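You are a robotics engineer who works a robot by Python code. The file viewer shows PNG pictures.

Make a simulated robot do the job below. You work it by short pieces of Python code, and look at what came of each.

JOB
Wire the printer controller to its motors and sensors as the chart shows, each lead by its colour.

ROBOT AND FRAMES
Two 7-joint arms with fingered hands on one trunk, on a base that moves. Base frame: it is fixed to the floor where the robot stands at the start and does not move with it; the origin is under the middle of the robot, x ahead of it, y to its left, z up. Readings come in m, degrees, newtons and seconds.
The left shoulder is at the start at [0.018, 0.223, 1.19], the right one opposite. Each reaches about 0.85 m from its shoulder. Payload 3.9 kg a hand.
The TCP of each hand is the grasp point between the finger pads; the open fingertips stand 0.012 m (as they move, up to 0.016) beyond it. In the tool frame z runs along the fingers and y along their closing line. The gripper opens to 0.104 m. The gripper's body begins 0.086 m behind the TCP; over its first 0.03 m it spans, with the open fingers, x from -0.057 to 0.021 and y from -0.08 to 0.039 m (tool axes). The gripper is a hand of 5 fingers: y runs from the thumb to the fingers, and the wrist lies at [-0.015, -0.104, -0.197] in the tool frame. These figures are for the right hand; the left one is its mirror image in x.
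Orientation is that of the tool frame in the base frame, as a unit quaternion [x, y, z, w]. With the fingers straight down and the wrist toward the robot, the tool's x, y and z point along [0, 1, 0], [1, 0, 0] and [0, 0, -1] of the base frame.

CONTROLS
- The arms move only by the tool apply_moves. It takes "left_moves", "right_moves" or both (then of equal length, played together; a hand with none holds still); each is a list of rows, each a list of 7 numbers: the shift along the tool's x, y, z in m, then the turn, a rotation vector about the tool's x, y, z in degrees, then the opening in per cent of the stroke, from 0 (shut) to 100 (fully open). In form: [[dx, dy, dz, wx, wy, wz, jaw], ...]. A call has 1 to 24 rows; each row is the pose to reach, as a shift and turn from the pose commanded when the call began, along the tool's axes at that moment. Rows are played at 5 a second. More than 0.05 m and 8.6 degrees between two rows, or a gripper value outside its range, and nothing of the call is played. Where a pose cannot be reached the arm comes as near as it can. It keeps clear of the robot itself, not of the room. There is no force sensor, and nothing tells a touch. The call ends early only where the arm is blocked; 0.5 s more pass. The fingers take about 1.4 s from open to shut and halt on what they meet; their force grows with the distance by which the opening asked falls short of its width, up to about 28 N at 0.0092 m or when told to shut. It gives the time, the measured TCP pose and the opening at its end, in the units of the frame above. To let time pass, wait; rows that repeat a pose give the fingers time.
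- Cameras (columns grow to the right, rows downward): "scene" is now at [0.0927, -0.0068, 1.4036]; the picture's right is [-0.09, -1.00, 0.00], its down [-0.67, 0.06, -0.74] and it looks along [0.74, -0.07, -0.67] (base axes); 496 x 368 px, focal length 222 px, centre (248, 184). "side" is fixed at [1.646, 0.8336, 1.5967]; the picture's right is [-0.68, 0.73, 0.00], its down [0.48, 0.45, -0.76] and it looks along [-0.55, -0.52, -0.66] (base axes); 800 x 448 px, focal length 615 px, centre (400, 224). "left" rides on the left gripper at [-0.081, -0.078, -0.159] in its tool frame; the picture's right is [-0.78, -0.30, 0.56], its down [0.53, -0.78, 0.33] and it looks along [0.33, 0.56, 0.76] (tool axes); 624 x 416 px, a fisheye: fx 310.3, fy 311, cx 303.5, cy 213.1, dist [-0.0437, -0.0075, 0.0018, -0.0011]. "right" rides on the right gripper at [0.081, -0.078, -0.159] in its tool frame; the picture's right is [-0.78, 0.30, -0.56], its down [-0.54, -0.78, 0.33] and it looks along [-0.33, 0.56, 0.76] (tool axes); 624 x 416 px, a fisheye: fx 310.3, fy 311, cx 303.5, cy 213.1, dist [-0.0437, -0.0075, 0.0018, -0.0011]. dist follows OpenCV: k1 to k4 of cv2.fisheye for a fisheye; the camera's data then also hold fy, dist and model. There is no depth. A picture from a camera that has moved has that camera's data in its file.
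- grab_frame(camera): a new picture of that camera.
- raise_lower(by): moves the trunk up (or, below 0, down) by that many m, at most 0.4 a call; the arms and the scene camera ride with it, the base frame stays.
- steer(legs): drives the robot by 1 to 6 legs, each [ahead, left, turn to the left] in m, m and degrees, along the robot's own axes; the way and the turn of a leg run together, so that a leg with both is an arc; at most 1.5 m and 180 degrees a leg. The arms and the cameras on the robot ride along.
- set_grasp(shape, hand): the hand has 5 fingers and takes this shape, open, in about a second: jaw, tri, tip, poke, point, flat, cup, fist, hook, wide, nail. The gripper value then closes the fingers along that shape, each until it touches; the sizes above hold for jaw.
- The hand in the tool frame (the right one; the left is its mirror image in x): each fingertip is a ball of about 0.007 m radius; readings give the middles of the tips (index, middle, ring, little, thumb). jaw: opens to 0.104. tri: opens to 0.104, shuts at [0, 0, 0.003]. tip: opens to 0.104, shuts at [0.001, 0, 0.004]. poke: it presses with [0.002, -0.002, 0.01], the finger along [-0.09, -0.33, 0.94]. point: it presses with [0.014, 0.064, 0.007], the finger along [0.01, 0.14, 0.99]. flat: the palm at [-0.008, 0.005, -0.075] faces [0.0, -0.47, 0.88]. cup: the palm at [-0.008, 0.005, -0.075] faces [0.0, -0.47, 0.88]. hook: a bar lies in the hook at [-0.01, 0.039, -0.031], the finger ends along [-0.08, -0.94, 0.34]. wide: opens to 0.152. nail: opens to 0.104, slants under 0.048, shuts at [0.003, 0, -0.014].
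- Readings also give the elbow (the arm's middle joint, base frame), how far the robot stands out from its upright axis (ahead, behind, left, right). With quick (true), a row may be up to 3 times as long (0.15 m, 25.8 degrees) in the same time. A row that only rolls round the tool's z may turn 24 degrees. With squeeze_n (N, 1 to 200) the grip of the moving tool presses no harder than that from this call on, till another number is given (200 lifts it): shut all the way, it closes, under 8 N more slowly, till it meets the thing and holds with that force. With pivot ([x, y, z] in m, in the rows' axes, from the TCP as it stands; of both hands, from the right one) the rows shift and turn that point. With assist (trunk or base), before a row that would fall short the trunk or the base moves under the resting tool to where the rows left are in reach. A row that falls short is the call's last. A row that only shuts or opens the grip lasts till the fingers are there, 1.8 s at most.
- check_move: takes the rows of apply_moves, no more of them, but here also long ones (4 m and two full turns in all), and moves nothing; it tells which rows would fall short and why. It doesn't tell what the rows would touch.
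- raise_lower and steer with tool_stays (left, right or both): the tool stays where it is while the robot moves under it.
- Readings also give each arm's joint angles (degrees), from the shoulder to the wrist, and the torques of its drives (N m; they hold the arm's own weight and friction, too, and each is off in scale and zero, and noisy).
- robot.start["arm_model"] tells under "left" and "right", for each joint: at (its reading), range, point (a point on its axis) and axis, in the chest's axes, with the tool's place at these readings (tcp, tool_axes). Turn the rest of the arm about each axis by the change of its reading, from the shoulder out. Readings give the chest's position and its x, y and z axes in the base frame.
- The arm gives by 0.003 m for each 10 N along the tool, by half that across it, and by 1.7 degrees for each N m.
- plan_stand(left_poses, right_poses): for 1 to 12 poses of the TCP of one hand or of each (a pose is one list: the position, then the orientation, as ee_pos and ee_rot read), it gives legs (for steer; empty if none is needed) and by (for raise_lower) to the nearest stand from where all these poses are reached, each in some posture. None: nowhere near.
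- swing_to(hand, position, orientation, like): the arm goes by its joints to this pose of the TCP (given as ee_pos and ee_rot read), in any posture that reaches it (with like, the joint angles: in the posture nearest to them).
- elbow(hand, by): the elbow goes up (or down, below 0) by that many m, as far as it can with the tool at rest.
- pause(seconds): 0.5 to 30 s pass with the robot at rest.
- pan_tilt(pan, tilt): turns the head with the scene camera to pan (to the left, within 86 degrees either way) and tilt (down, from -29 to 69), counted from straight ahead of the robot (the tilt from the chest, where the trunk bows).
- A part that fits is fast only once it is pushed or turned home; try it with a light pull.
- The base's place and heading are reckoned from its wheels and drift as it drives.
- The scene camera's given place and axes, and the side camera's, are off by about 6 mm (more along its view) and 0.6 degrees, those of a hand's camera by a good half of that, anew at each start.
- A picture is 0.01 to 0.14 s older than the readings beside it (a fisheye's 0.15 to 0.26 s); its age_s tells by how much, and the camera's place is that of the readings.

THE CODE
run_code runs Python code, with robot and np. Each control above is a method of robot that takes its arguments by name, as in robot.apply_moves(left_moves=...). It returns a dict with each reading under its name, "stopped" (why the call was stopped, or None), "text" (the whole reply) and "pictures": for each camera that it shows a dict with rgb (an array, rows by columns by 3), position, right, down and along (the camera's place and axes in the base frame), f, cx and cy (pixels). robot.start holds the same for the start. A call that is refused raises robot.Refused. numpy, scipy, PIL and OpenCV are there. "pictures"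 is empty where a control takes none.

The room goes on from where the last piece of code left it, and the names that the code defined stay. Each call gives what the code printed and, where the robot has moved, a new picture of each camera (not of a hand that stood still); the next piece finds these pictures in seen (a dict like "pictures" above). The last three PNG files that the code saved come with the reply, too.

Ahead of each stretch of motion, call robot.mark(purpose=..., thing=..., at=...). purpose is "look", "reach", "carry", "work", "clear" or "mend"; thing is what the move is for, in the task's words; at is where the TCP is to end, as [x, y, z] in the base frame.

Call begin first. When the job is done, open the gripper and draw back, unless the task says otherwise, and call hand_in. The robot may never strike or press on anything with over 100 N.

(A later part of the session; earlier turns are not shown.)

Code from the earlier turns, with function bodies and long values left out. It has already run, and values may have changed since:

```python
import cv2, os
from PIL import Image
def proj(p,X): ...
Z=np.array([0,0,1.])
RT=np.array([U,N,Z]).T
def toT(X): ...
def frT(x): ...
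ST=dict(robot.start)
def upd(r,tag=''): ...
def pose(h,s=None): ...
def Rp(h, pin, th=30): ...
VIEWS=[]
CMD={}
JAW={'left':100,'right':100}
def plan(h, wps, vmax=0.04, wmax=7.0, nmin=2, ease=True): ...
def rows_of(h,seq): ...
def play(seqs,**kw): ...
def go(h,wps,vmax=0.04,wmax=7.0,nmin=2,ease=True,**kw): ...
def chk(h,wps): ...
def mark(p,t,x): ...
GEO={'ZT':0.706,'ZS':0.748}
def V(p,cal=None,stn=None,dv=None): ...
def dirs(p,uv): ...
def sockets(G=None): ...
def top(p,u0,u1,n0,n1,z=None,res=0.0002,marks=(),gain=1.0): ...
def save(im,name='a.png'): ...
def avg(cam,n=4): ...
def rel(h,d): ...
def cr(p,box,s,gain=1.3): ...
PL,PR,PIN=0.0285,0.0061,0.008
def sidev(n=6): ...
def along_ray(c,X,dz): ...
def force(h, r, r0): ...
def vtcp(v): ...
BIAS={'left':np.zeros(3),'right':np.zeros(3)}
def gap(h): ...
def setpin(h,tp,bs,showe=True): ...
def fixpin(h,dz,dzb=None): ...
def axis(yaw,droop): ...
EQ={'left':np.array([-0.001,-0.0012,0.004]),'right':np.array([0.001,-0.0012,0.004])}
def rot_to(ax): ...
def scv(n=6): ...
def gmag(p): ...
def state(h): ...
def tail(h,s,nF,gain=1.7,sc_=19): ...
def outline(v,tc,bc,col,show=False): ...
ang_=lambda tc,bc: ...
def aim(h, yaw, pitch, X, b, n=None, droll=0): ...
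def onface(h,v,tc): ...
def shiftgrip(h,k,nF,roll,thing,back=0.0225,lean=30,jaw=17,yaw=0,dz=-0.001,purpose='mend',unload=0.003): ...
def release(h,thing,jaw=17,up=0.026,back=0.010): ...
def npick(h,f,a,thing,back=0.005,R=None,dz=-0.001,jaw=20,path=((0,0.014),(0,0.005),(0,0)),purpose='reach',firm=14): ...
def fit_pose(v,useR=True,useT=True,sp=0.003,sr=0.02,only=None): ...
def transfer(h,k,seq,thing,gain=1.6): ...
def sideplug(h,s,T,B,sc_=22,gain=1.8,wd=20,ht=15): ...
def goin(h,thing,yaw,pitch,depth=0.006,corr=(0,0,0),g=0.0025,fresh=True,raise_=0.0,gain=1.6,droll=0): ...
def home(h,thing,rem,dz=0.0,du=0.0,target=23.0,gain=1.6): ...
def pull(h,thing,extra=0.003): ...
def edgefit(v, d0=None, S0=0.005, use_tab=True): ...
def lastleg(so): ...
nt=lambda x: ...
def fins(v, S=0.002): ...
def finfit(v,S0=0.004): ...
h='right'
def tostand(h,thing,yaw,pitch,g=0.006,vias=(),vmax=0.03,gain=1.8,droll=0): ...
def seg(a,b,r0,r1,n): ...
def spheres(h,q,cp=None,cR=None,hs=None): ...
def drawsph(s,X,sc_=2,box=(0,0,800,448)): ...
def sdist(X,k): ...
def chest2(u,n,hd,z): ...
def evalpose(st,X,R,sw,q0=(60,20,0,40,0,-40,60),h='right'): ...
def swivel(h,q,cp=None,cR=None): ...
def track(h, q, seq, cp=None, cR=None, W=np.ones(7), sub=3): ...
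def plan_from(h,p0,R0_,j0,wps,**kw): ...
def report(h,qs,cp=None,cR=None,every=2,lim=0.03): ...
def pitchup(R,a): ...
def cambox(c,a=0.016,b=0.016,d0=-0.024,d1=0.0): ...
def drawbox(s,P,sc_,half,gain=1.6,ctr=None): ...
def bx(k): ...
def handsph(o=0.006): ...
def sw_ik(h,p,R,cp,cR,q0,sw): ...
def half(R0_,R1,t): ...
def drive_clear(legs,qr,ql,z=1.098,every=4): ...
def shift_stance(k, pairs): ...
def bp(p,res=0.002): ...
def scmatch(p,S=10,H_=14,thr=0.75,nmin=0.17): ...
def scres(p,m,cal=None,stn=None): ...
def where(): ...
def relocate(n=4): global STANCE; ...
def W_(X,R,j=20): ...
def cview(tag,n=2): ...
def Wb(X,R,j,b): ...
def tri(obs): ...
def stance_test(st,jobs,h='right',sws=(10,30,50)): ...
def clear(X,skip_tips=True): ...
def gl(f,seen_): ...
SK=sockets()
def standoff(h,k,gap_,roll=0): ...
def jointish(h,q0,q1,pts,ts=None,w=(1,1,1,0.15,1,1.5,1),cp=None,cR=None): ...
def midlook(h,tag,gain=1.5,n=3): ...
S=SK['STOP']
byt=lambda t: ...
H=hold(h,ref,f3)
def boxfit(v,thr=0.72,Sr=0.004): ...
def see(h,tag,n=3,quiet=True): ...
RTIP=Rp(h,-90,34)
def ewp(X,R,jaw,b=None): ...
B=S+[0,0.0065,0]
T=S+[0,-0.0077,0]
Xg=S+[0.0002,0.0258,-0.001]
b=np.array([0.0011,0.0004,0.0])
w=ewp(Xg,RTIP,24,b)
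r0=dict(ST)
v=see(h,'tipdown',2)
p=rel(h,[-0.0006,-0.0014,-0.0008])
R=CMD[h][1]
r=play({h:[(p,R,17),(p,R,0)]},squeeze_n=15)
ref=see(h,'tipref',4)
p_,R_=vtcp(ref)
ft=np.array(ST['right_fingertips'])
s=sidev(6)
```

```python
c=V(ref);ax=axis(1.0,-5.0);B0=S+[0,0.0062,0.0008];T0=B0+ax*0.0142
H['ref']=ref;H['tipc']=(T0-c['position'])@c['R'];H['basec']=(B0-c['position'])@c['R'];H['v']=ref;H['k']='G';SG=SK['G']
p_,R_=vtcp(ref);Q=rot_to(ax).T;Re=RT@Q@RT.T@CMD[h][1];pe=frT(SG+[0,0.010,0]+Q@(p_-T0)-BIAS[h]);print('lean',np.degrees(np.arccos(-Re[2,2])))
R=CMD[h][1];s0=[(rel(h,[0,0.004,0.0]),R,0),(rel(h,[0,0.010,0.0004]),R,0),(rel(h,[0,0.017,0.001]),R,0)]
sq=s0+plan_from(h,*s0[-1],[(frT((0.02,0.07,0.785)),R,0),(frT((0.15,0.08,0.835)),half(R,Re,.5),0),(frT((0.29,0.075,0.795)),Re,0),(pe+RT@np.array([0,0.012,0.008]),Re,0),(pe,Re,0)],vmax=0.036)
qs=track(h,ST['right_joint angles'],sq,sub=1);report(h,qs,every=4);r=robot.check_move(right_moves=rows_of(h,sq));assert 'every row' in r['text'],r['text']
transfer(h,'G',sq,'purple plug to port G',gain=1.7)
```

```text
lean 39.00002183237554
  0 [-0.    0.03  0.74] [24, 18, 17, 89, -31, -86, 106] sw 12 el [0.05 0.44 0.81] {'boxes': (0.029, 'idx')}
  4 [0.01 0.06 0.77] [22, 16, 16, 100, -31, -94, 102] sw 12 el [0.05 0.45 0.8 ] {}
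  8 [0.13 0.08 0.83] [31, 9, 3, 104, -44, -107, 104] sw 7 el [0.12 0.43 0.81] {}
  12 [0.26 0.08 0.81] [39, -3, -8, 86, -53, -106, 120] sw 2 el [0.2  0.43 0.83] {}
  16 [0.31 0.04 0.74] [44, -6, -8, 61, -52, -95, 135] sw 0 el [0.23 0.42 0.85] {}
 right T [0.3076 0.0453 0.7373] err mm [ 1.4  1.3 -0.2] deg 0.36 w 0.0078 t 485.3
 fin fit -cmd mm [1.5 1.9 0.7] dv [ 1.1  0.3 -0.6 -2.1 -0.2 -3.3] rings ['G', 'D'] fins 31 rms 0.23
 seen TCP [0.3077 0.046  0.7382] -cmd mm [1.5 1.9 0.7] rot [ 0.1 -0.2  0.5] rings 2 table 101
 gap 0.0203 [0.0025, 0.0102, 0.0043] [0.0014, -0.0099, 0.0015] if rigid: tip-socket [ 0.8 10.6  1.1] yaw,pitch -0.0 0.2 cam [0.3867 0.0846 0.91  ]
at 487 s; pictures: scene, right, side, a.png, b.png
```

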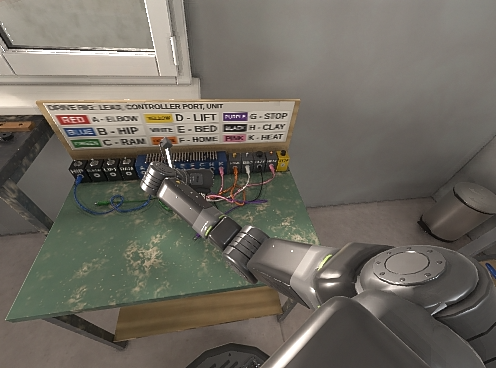

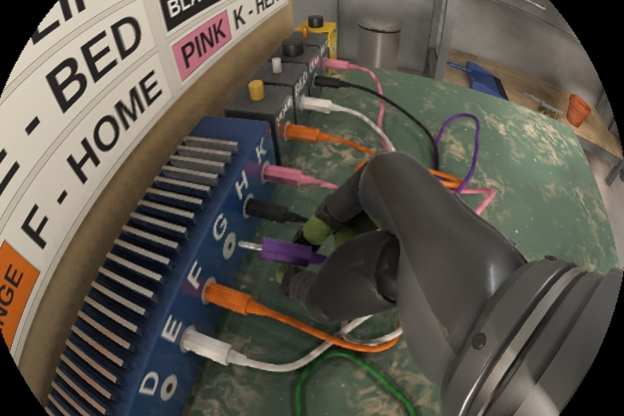

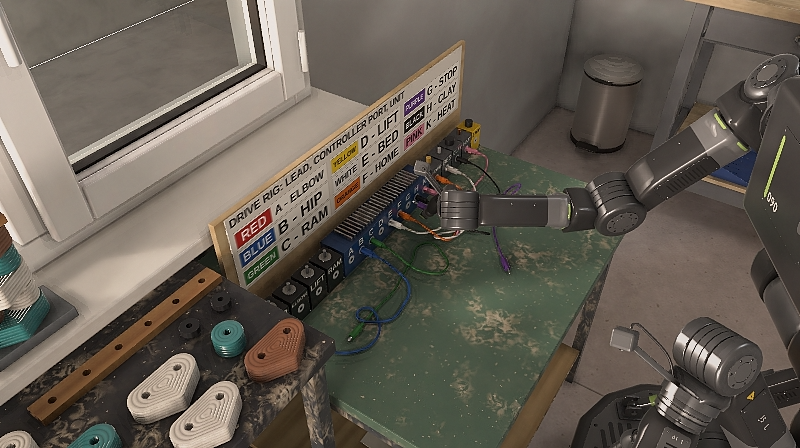

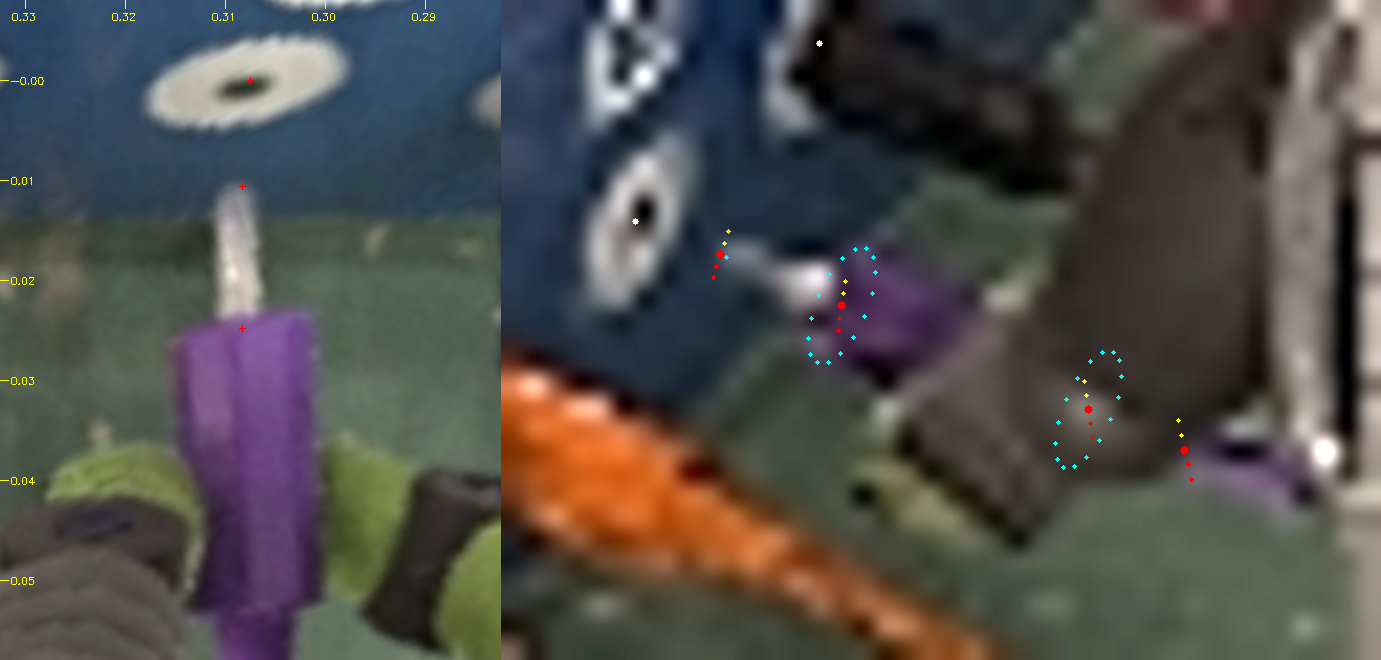

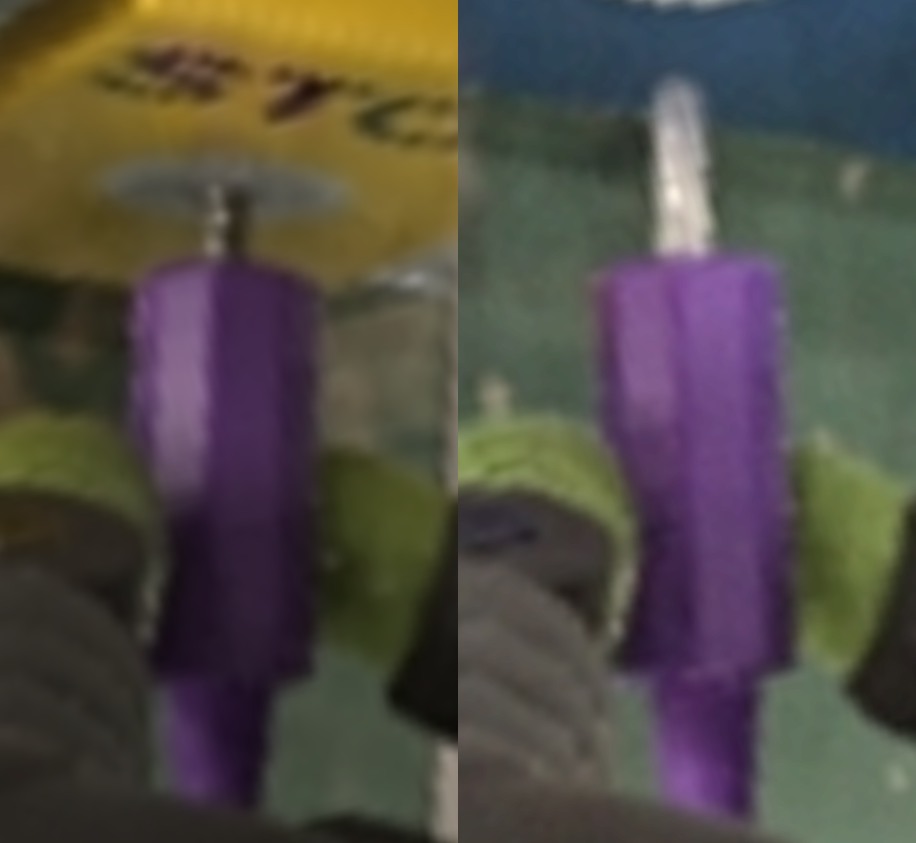

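```python
v=see(h,'Gstand2',8);v['cmd']=H['v']['cmd'];H['v']=v;c=V(v)
def octa(B,ax,roll=0,r=0.0066,L=PL):
    e1=np.cross(ax,Z);e1/=np.linalg.norm(e1);e2=np.cross(e1,ax);t=np.radians(22.5+roll+45*np.arange(8));ring=r*(np.cos(t)[:,None]*e1+np.sin(t)[:,None]*e2);return B+ring,B-ax*L+ring
def overlay(v,T,B,roll=0,sc_=11,gain=1.8,box=None,draw=True):
    c=V(v);ax=(T-B)/np.linalg.norm(T-B);q0=proj(c,B-ax*0.009).round().astype(int);box=box or (q0[0]-48,q0[1]-20,q0[0]+42,q0[1]+22)
    im=np.clip(np.array(Image.fromarray(v['rgb']).crop(box).resize(((box[2]-box[0])*sc_,(box[3]-box[1])*sc_),Image.BICUBIC))*gain,0,255).astype(np.uint8)
    P_=lambda X:((proj(c,X)+.5-box[:2])*sc_).round().astype(int)
    if draw:
        f_,r_=octa(B,ax,roll)
        for X in np.r_[f_,r_]: cv2.circle(im,tuple(map(int,P_(X))),2,(255,255,0),-1)
        for X in(T,B): cv2.circle(im,tuple(map(int,P_(X))),3,(255,0,0),-1)
    return im
setpin(h,(235,184),(240,326),showe=False)
ims=[]
for dzt,dzb in((0,0),(4.6,2.6)):
    fixpin(h,dzt,dzb);T,B,y_,p_=state(h);print(y_,p_,np.linalg.norm(T-B));ims.append(overlay(v,T,B,roll=-12))
save(np.vstack(ims),'a.png')
vt=byt('tipdown');ax=axis(0,1.5);Bt=S+[0,0.0062,-0.0002];save(np.vstack([overlay(vt,Bt+ax*0.0142,Bt,roll=-10,gain=1.5),overlay(ref,T0,B0,roll=-10,gain=1.5)]),'b.png')
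```

```text
fin fit -cmd mm [1.6 1.9 0.7] dv [ 1.1  0.3 -0.7 -2.  -0.2 -3.4] rings ['G', 'D'] fins 30 rms 0.21
 seen TCP [0.3078 0.046  0.7381] -cmd mm [1.6 1.9 0.7] rot [ 0.1 -0.2  0.5] rings 2 table 108
 tip-socket [ 1.5 10.4  1.1]
2.016623874623099 0.0 0.014208800090085022
 tip-socket [ 3.6 12.4  5.7]
6.1272515112893045 8.624776075588931 0.01333663267999929
at 487 s; pictures: a.png, b.png
```

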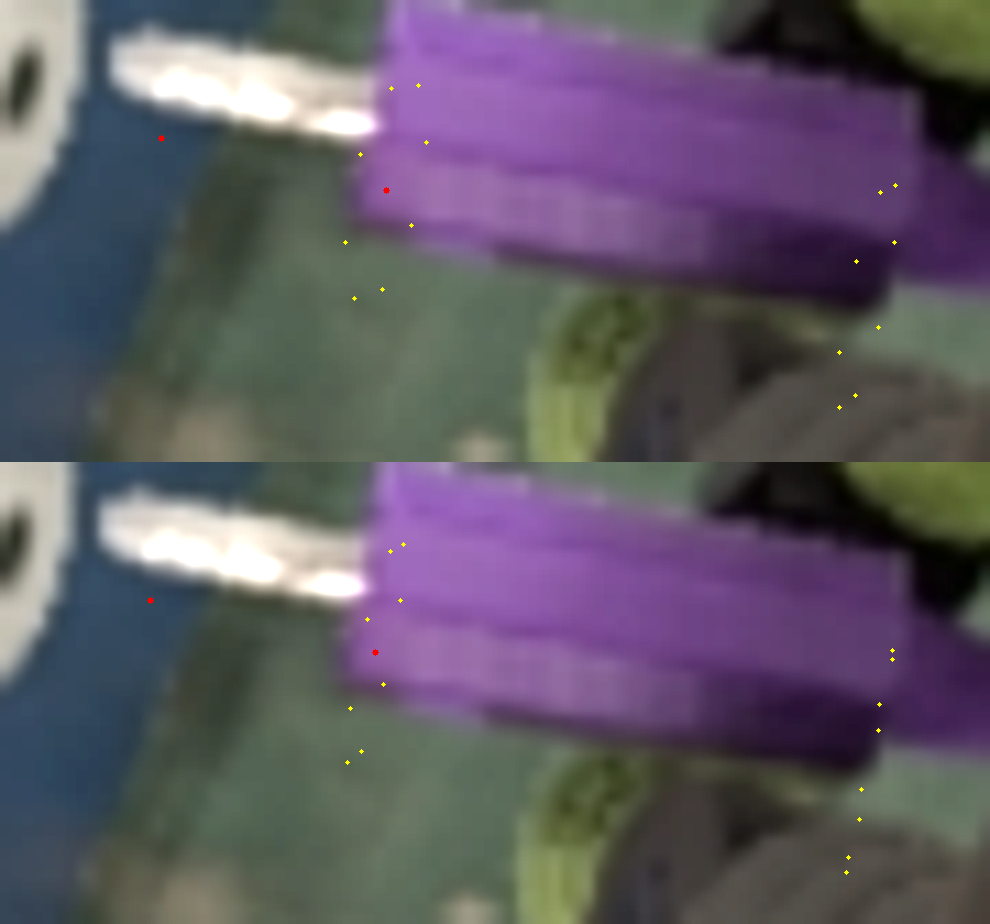

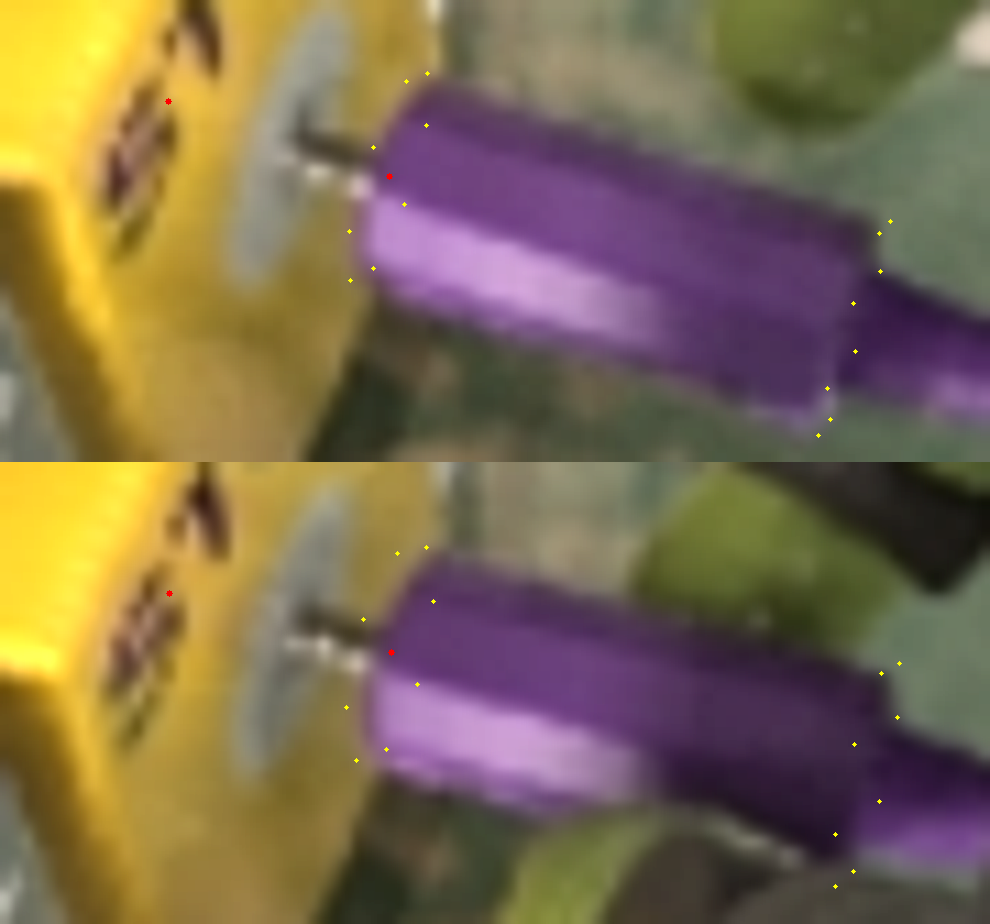

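```python
print(ST['time_s'],ST['right_fingertips'][0],ST['right_fingertips'][4],gap(h),ST['right_gripper_width'])
s=sidev(8);v1=byt('Gstand');fixpin(h,0,0);T,B,y_,p_=state(h)
save(np.hstack([top(x,SG[0]-0.025,SG[0]+0.025,-0.008,0.06,z=H['zc'],res=0.0001,gain=1.7,marks=[SG,T,B])[:660] for x in(v1,v)]),'a.png')
save(np.vstack([sideplug(h,H['s'],T,B,ht=11),sideplug(h,s,T,B,ht=11)]),'b.png')
```

```text
485.3 [0.0025, 0.0102, 0.0043] [0.0014, -0.0099, 0.0015] 0.0203 0.0078
 tip-socket [ 1.5 10.4  1.1]
at 487 s; pictures: a.png, b.png
```

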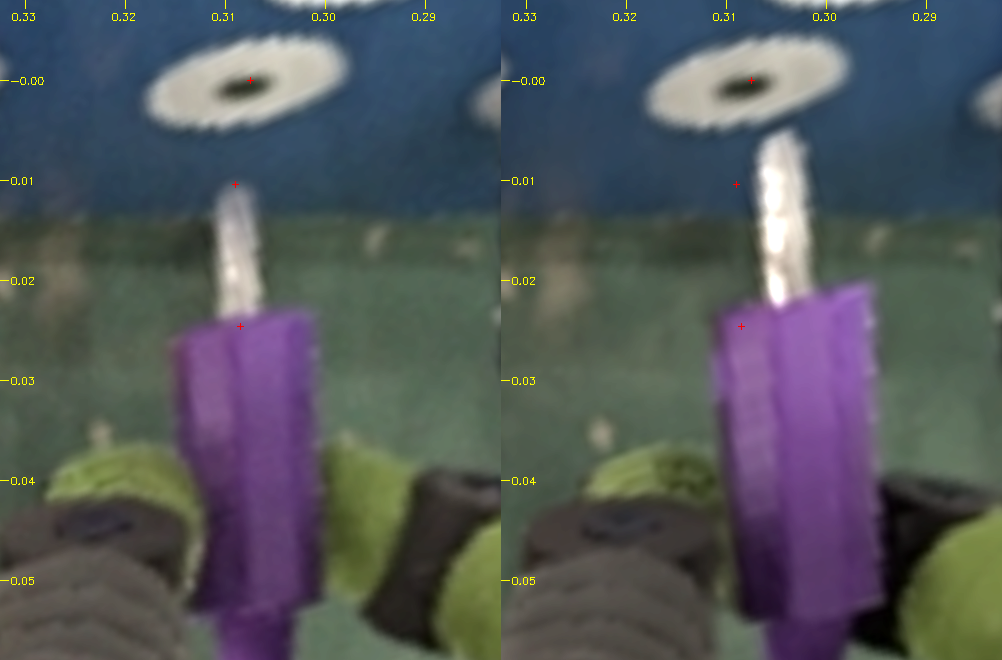

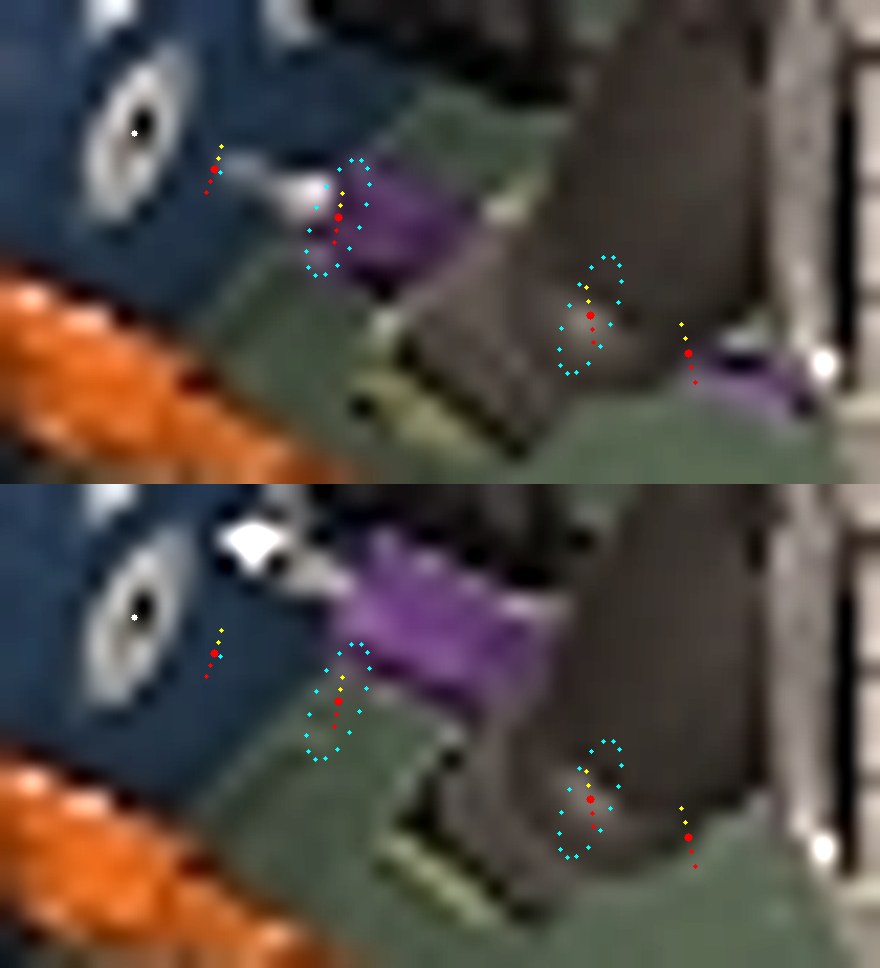

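```python
r=robot.check_move(right_moves=[[0,0,0,0,0,0,0]]);print(r['text']);print([k for k in r.keys()])
r=robot.grab_frame(camera='right');print(r['text'][:600],list(r.keys()))
pt=lambda v,px,org,zc:proj(V(v),np.array([org[0]-px[0]*1e-4,org[1]+px[1]*1e-4,zc]))
q=proj(V(s),B+[0,0.012,0]).round().astype(int);sp=lambda x,y:np.array([q[0]-20+x/22-.5,q[1]-11+(y-484)/22-.5])
for nm,a_,b_ in(('tip',(281,130),(222,532)),('base',(286,300),(362,592))): print(nm,((tri([(v,pt(v,a_,H['org'],H['zc'])),(s,sp(*b_))])-SG)*1000).round(1))
save(cr(v,(200,160,420,340),5,1.7),'a.png')
```

```text
every row is in reach
right fingertips at the last pose, as now bent (base frame): [[0.871, 0.161, 0.737], [0.872, 0.208, 0.779], [0.872, 0.225, 0.773], [0.871, 0.237, 0.769], [0.881, 0.164, 0.738]]
['stopped', 'text', 'every row is in reach', 'right fingertips at the last pose, as now bent (base frame)', 'pictures']
taken ['stopped', 'text', 'taken', 'pictures']
tip [ 7.2 14.9 22.4]
base [ 5.7 29.5 20.5]
at 487 s; pictures: scene, side, a.png
```

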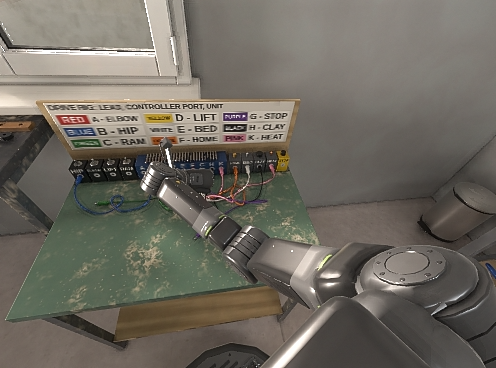

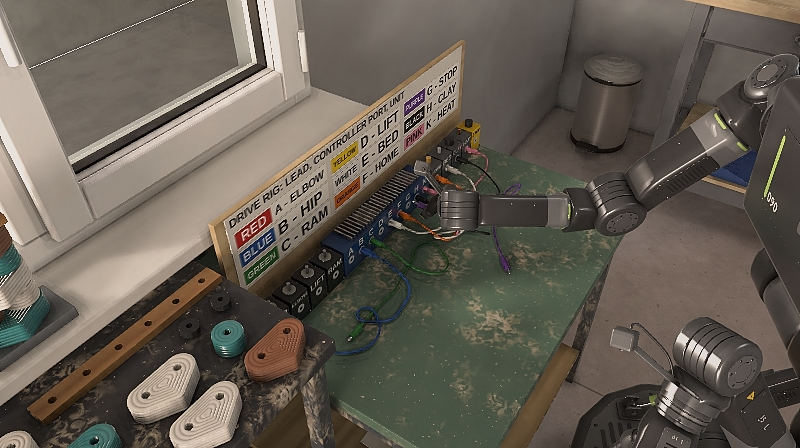

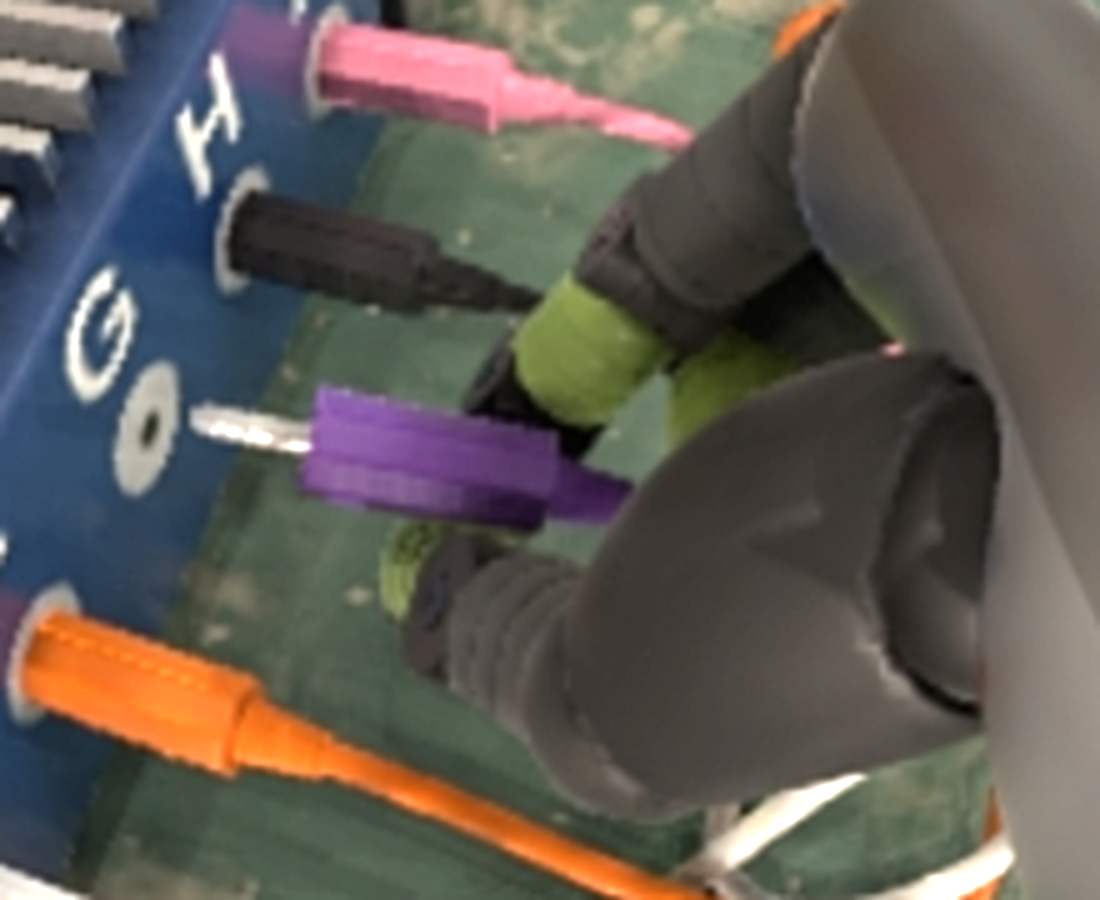

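```python
for i0,i1 in((8,9),(12,13),(12,14),(28,29),(31,32),(35,36),(52,53),(56,57),(56,58)):
    x=VIEWS[i1];p_,R_=vtcp(x);ft=np.array(x['st']['left_fingertips']);cp_,cR_=ST['chest position'],ST['chest axes'];ST['chest position'],ST['chest axes']=x['st']['chest position'],x['st']['chest axes']
    F_=force('left',x['st'],VIEWS[i0]['st']);ST['chest position'],ST['chest axes']=cp_,cR_
    print(i1,x['tag'],'tips z',(((p_+ft@R_.T)[:,2]-GEO['ZT'])*1000).round(1),'reading z',x['st']['left_ee_pos'][2],'Fz',F_[2])
save(np.hstack([top(VIEWS[i],*(np.array([-1,1])*0.03+vtcp(VIEWS[i])[0][0]),*(np.array([-1,1])*0.03+vtcp(VIEWS[i])[0][1]),res=0.00015,gain=1.6)[:398,:398] for i in(13,14,36,58)]),'a.png')
```

```text
9 b1down tips z [11.2 44.1 40.9 39.1 12.5] reading z 0.7121 Fz -3.5
13 b2down tips z [10.8 42.8 39.3 35.8 10.7] reading z 0.7118 Fz -6.8
14 b2shut tips z [10.5 43.6 40.1 36.6 11.8] reading z 0.7123 Fz -3.1
29 shut tips z [10.3 44.8 39.3 37.5 11.5] reading z 0.7123 Fz -3.1
32 shut tips z [11.3 51.6 45.5 43.  11.3] reading z 0.7108 Fz -1.5
36 shut tips z [11.3 49.1 44.5 42.1 11.7] reading z 0.7106 Fz -2.6
53 shut tips z [11.  49.5 43.7 41.5 12.2] reading z 0.7113 Fz -2.1
57 shut tips z [10.2 43.8 39.9 38.4 11.1] reading z 0.7136 Fz -0.9
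58 shut2 tips z [10.2 47.  43.6 39.8 11.8] reading z 0.7133 Fz -1.0
at 487 s; pictures: a.png
```

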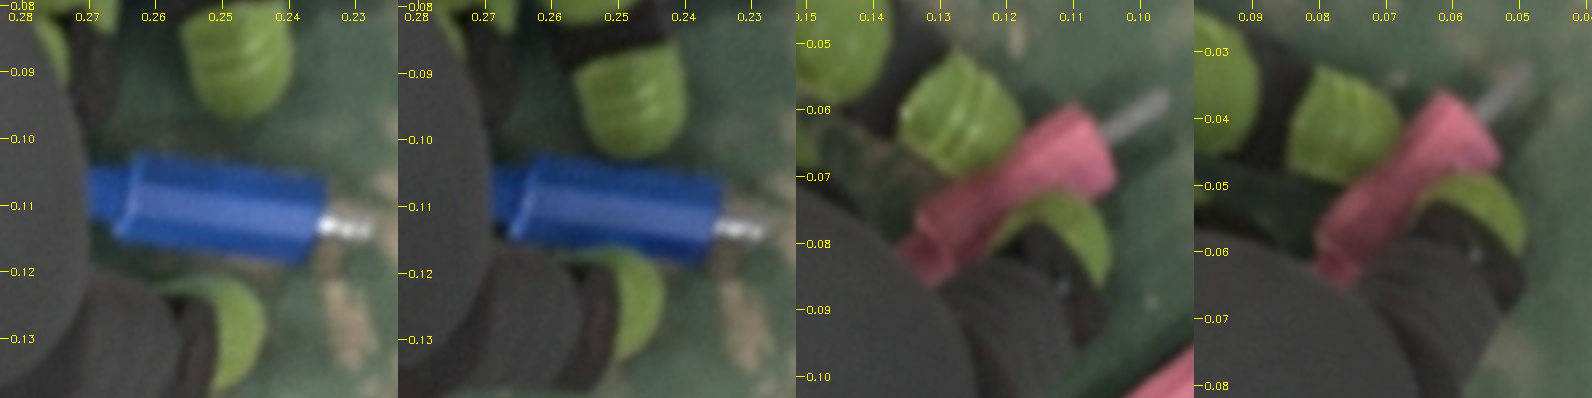

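```python
s=sidev(3);c_=scv(2);p_,_=avg('right',3)
from PIL import Image
Image.fromarray(np.clip(p_['rgb'],0,255).astype(np.uint8)).resize((1248,832),Image.LANCZOS).save('a.png')
Image.fromarray(np.clip(s['rgb'],0,255).astype(np.uint8)).resize((1600,896),Image.LANCZOS).save('b.png')
Image.fromarray(np.clip(c_['rgb'],0,255).astype(np.uint8)).resize((1488,1104),Image.LANCZOS).save('c.png')
```

```text
at 487 s; pictures: a.png, b.png, c.png
```

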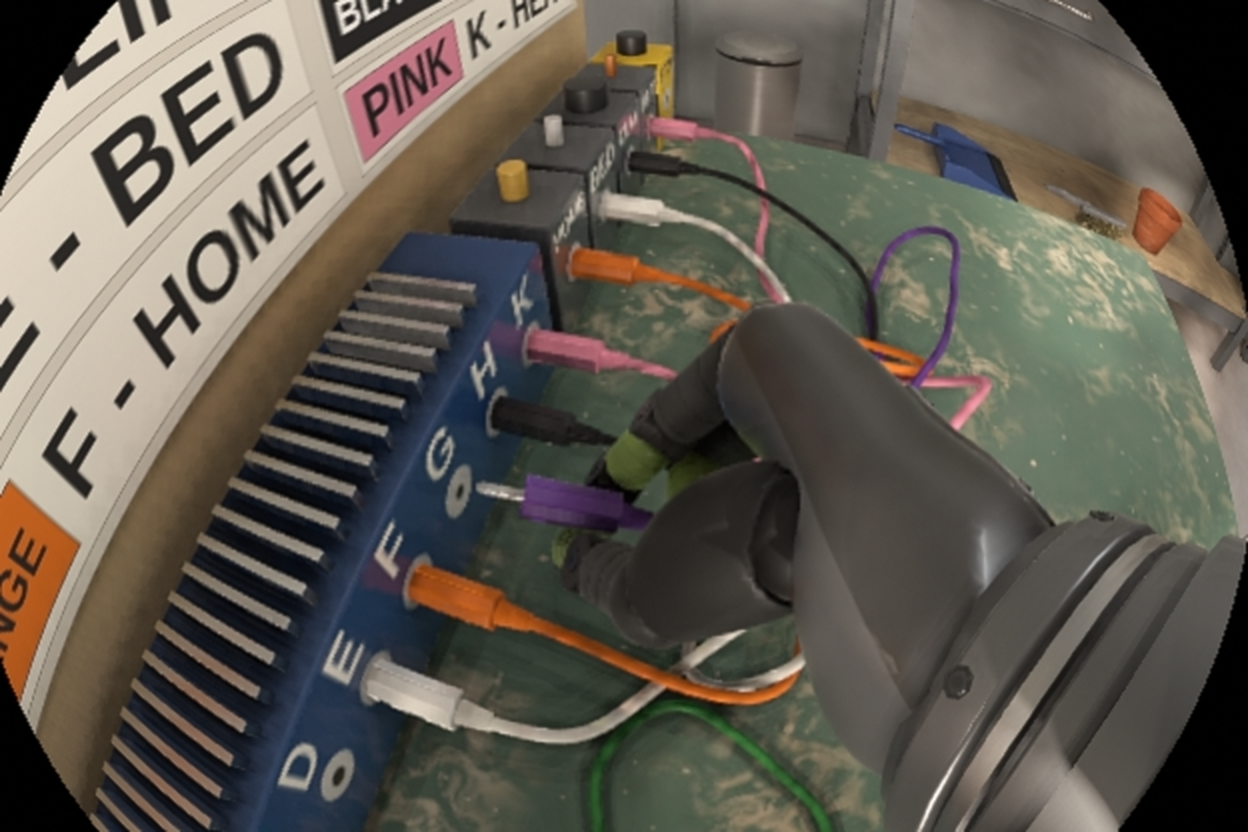

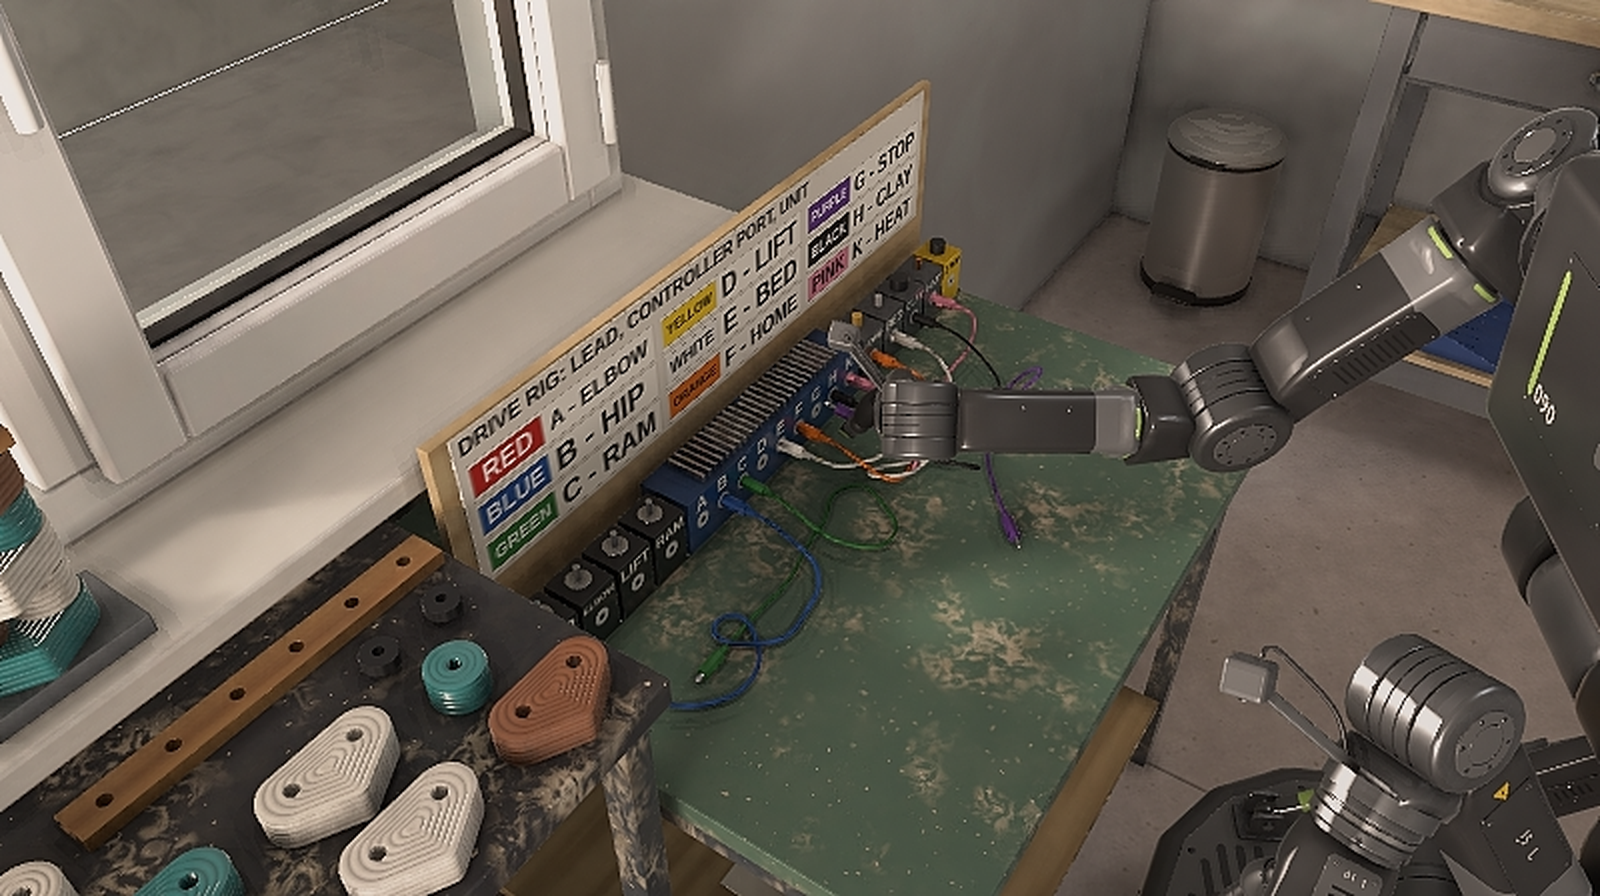

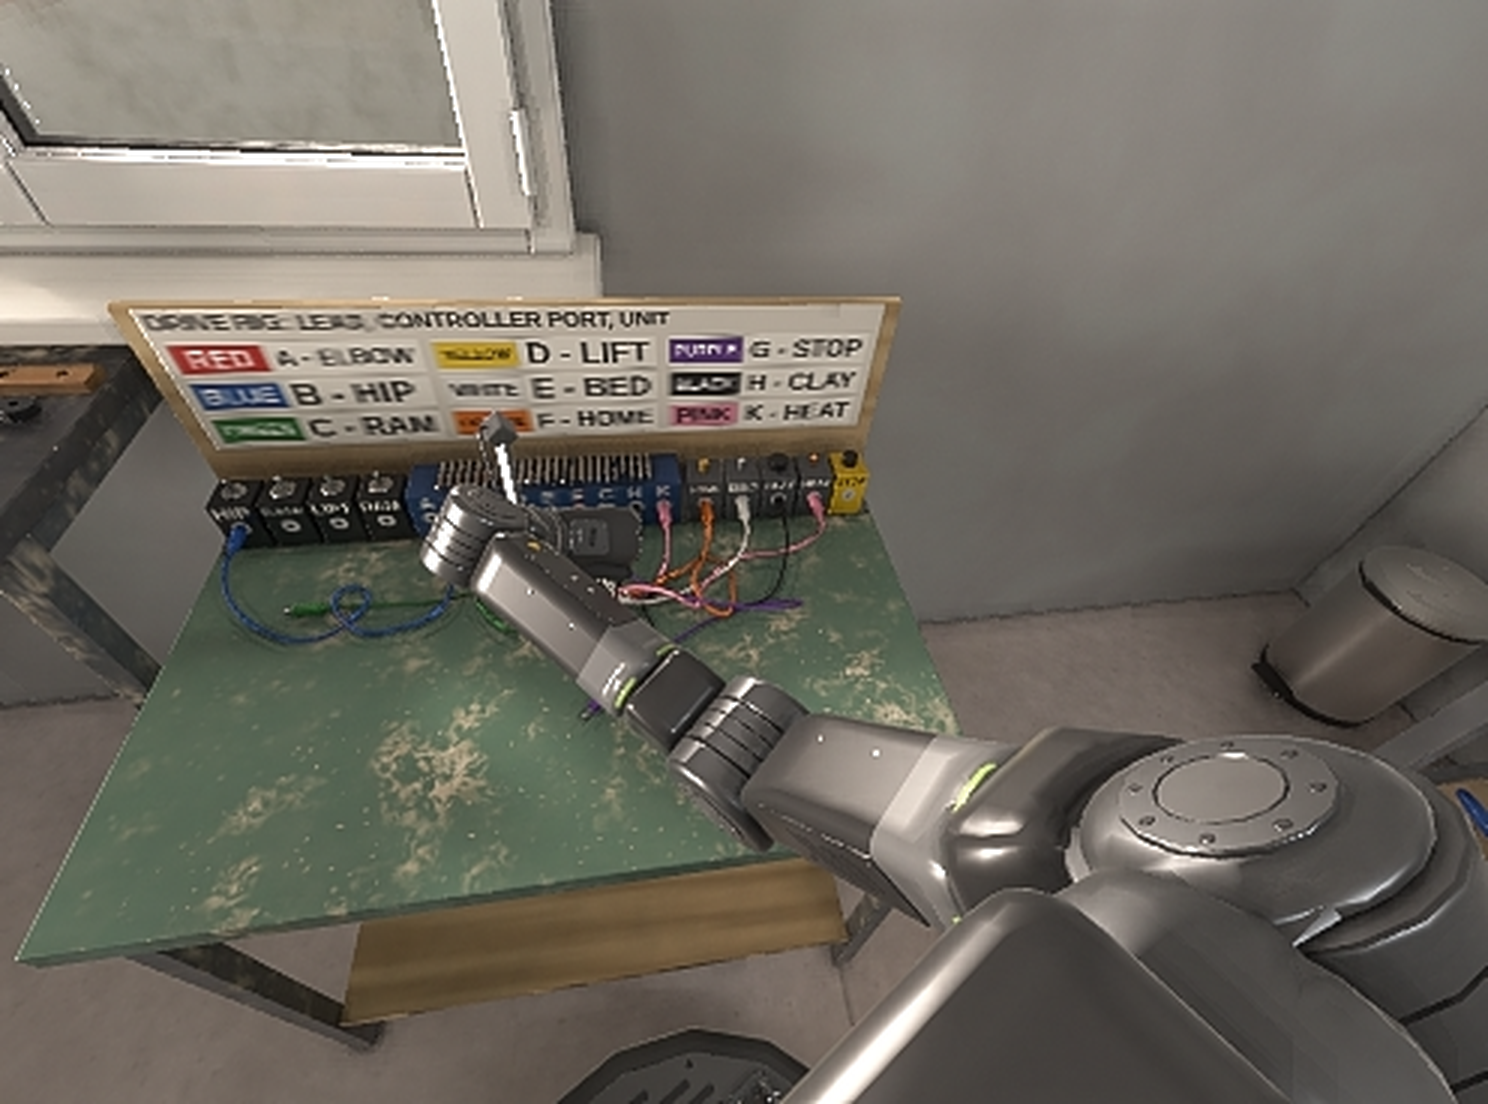

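```python
s=sidev(12);v=see('right','cradle',4,quiet=False);c=V(v)
save(cr(v,(215,195,375,315),6,1.7),'a.png')
save(cr(s,(400,185,450,222),22,1.8),'b.png')
sc=scv(6)
save(np.hstack([top(sc,0.0,0.5,0.0,0.42,z=GEO['ZT']+0.004,res=0.0007,gain=1.3)[:598],top(s,0.0,0.5,0.0,0.42,z=GEO['ZT']+0.004,res=0.0007,gain=1.3)[:598]]),'c.png')
print([k for k in ST.keys()])
print(ST['right_fingertips'])
```

```text
dv [ 1.1  0.3 -0.4 -2.   0.2 -3.2] tab [42, 40, 31] {'G': (0.97, [-0.0, -0.0]), 'D': (0.95, [-0.1, -0.0])}
 fin fit -cmd mm [1.6 1.9 0.7] dv [ 1.1  0.3 -0.7 -1.9 -0.2 -3.4] rings ['G', 'D'] fins 31 rms 0.2
 seen TCP [0.3078 0.046  0.7381] -cmd mm [1.6 1.9 0.7] rot [ 0.1 -0.2  0.5] rings 2 table 113
['stopped', 'text', 'time_s', 'left_ee_pos', 'left_ee_rot', 'left_gripper_width', 'left_shape', 'left_fingertips', 'left_joint angles', 'left_joint torques', 'left_elbow', 'right_ee_pos', 'right_ee_rot', 'right_gripper_width', 'right_shape', 'right_fingertips', 'right_joint angles', 'right_joint torques', 'right_elbow', 'trunk travel left (down, up)', 'robot x, y, heading', 'stands out', 'chest position', 'chest axes', 'head pan, tilt', 'pictures', 'arm_model', 'cut short', 'taken', "left joints allow a turn about the tool's z of", 'left hand out of reach, approached as far as the arm can', "right joints allow a turn about the tool's z of"]
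[[0.0025, 0.0102, 0.0043], [-0.0076, -0.0015, -0.0592], [-0.0247, -0.0046, -0.0653], [-0.0366, -0.0049, -0.0696], [0.0014, -0.0099, 0.0015]]
at 487 s; pictures: a.png, b.png, c.png
```

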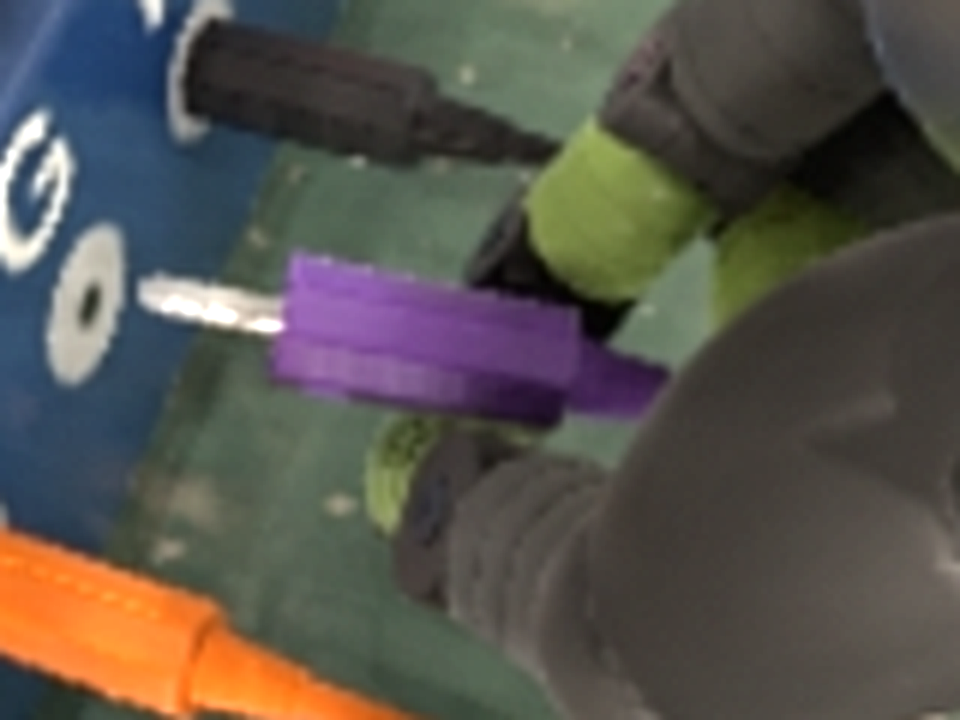

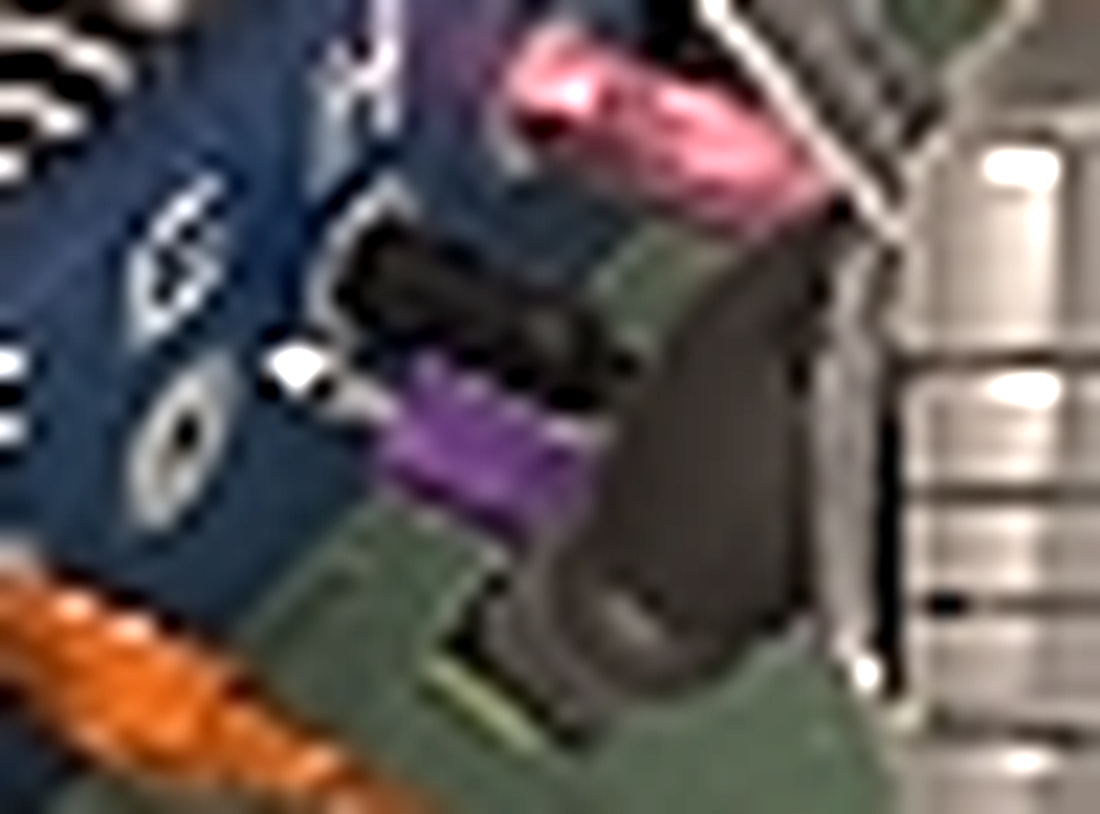

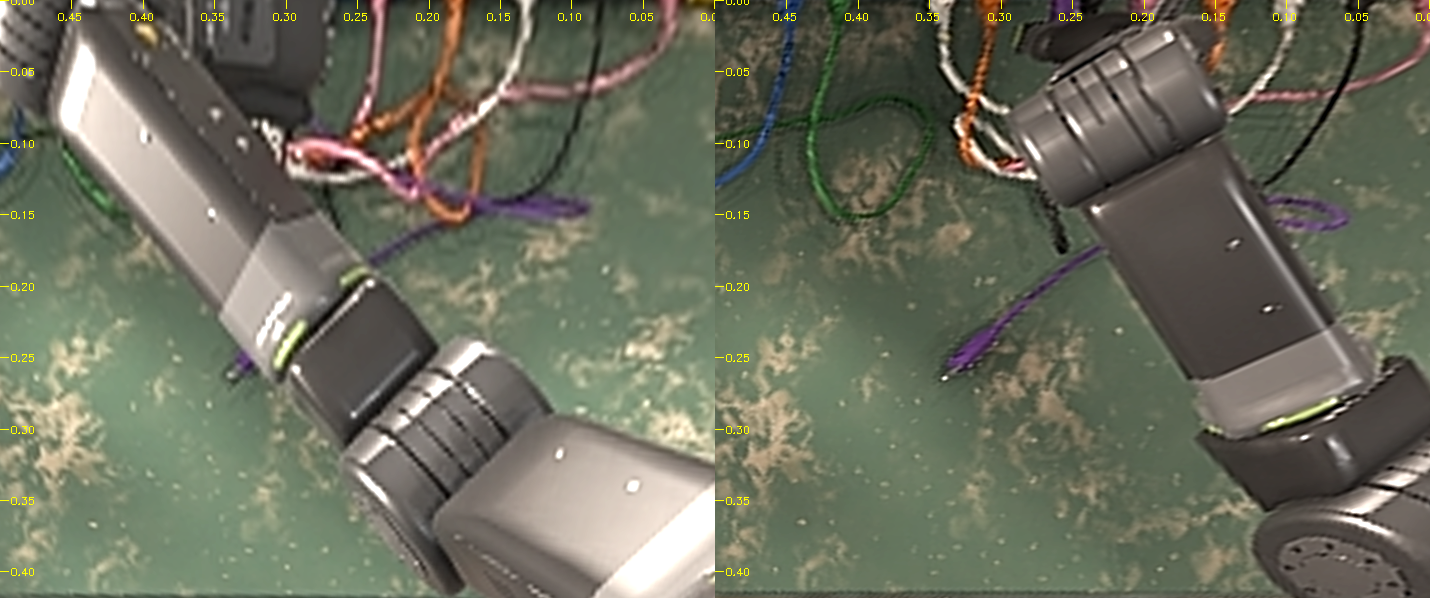

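```python
hp=lambda x,y:(215+x/6-.5,195+y/6-.5);sp=lambda x,y:(400+x/22-.5,185+y/22-.5)
S=sockets()['G']
T=tri([(v,hp(140,292)),(s,sp(268,358))]);B=tri([(v,hp(282,320)),(s,sp(402,425))]);G_=tri([(v,hp(90,302)),(s,sp(185,435))])
print((T-S)*1000,(B-S)*1000,(G_-S)*1000,np.linalg.norm(T-B))
c=V(v)
for dz in(-4,0,4):
    T_=along_ray(c,T,dz/1000)
    d=c['R']@dirs(v,np.array([hp(575,365)],float))[0];ts=np.linspace(0.1,0.2,2001);P=c['position']+ts[:,None]*d;e=np.abs(np.linalg.norm(P-T_,axis=1)-0.0427);i=np.where((e[1:-1]<e[:-2])&(e[1:-1]<=e[2:]))[0]+1
    print(dz,((T_-S)*1000).round(1),[((P[j]-S)*1000).round(1) for j in i])
p_,R_=vtcp(v);print([((p_+R_@np.array(t)-S)*1000).round(1) for t in ST['right_fingertips']])
print(ST['right_gripper_width'])
```

```text
[ 8.069  15.6578 23.0514] [ 4.7024 28.6502 18.3006] [0.5395 0.9799 1.7465] 0.014237525607765514
-4 [ 6.1 13.8 19.1] [array([ 0.1, 56.1, 14.4])]
0 [ 8.1 15.7 23.1] [array([ 5.9, 58.2, 25.9]), array([-1.6, 55.5, 11.2])]
4 [10.  17.5 27.1] [array([ 9.9, 59.7, 34. ]), array([-1.5, 55.6, 11.4])]
[array([-9.9, 41.4, -2.5]), array([ 2.1, 89. , 40.7]), array([  5.4, 106.2,  34.7]), array([  5.8, 118.1,  30.6]), array([10.2, 43.9, -0.9])]
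0.0078
at 487 s; pictures: none, as the robot has not moved
```

```python
h='right';ZT=GEO['ZT']
wps=[ewp((0.308,0.055,0.768),Rp(h,-90,38),0),ewp((0.303,0.105,0.808),Rp(h,-85,35),0),ewp((0.28,0.20,0.80),Rp(h,-68,30),0),ewp((0.262,0.262,0.755),Rp(h,-54,27),0),ewp((0.26,0.272,ZT+0.026),Rp(h,-50,26),0)]
seq=plan(h,wps,vmax=0.026,wmax=5);print(len(seq))
chk(h,wps)
```

```text
15
every row is in reach
at 487 s; pictures: scene, side
```

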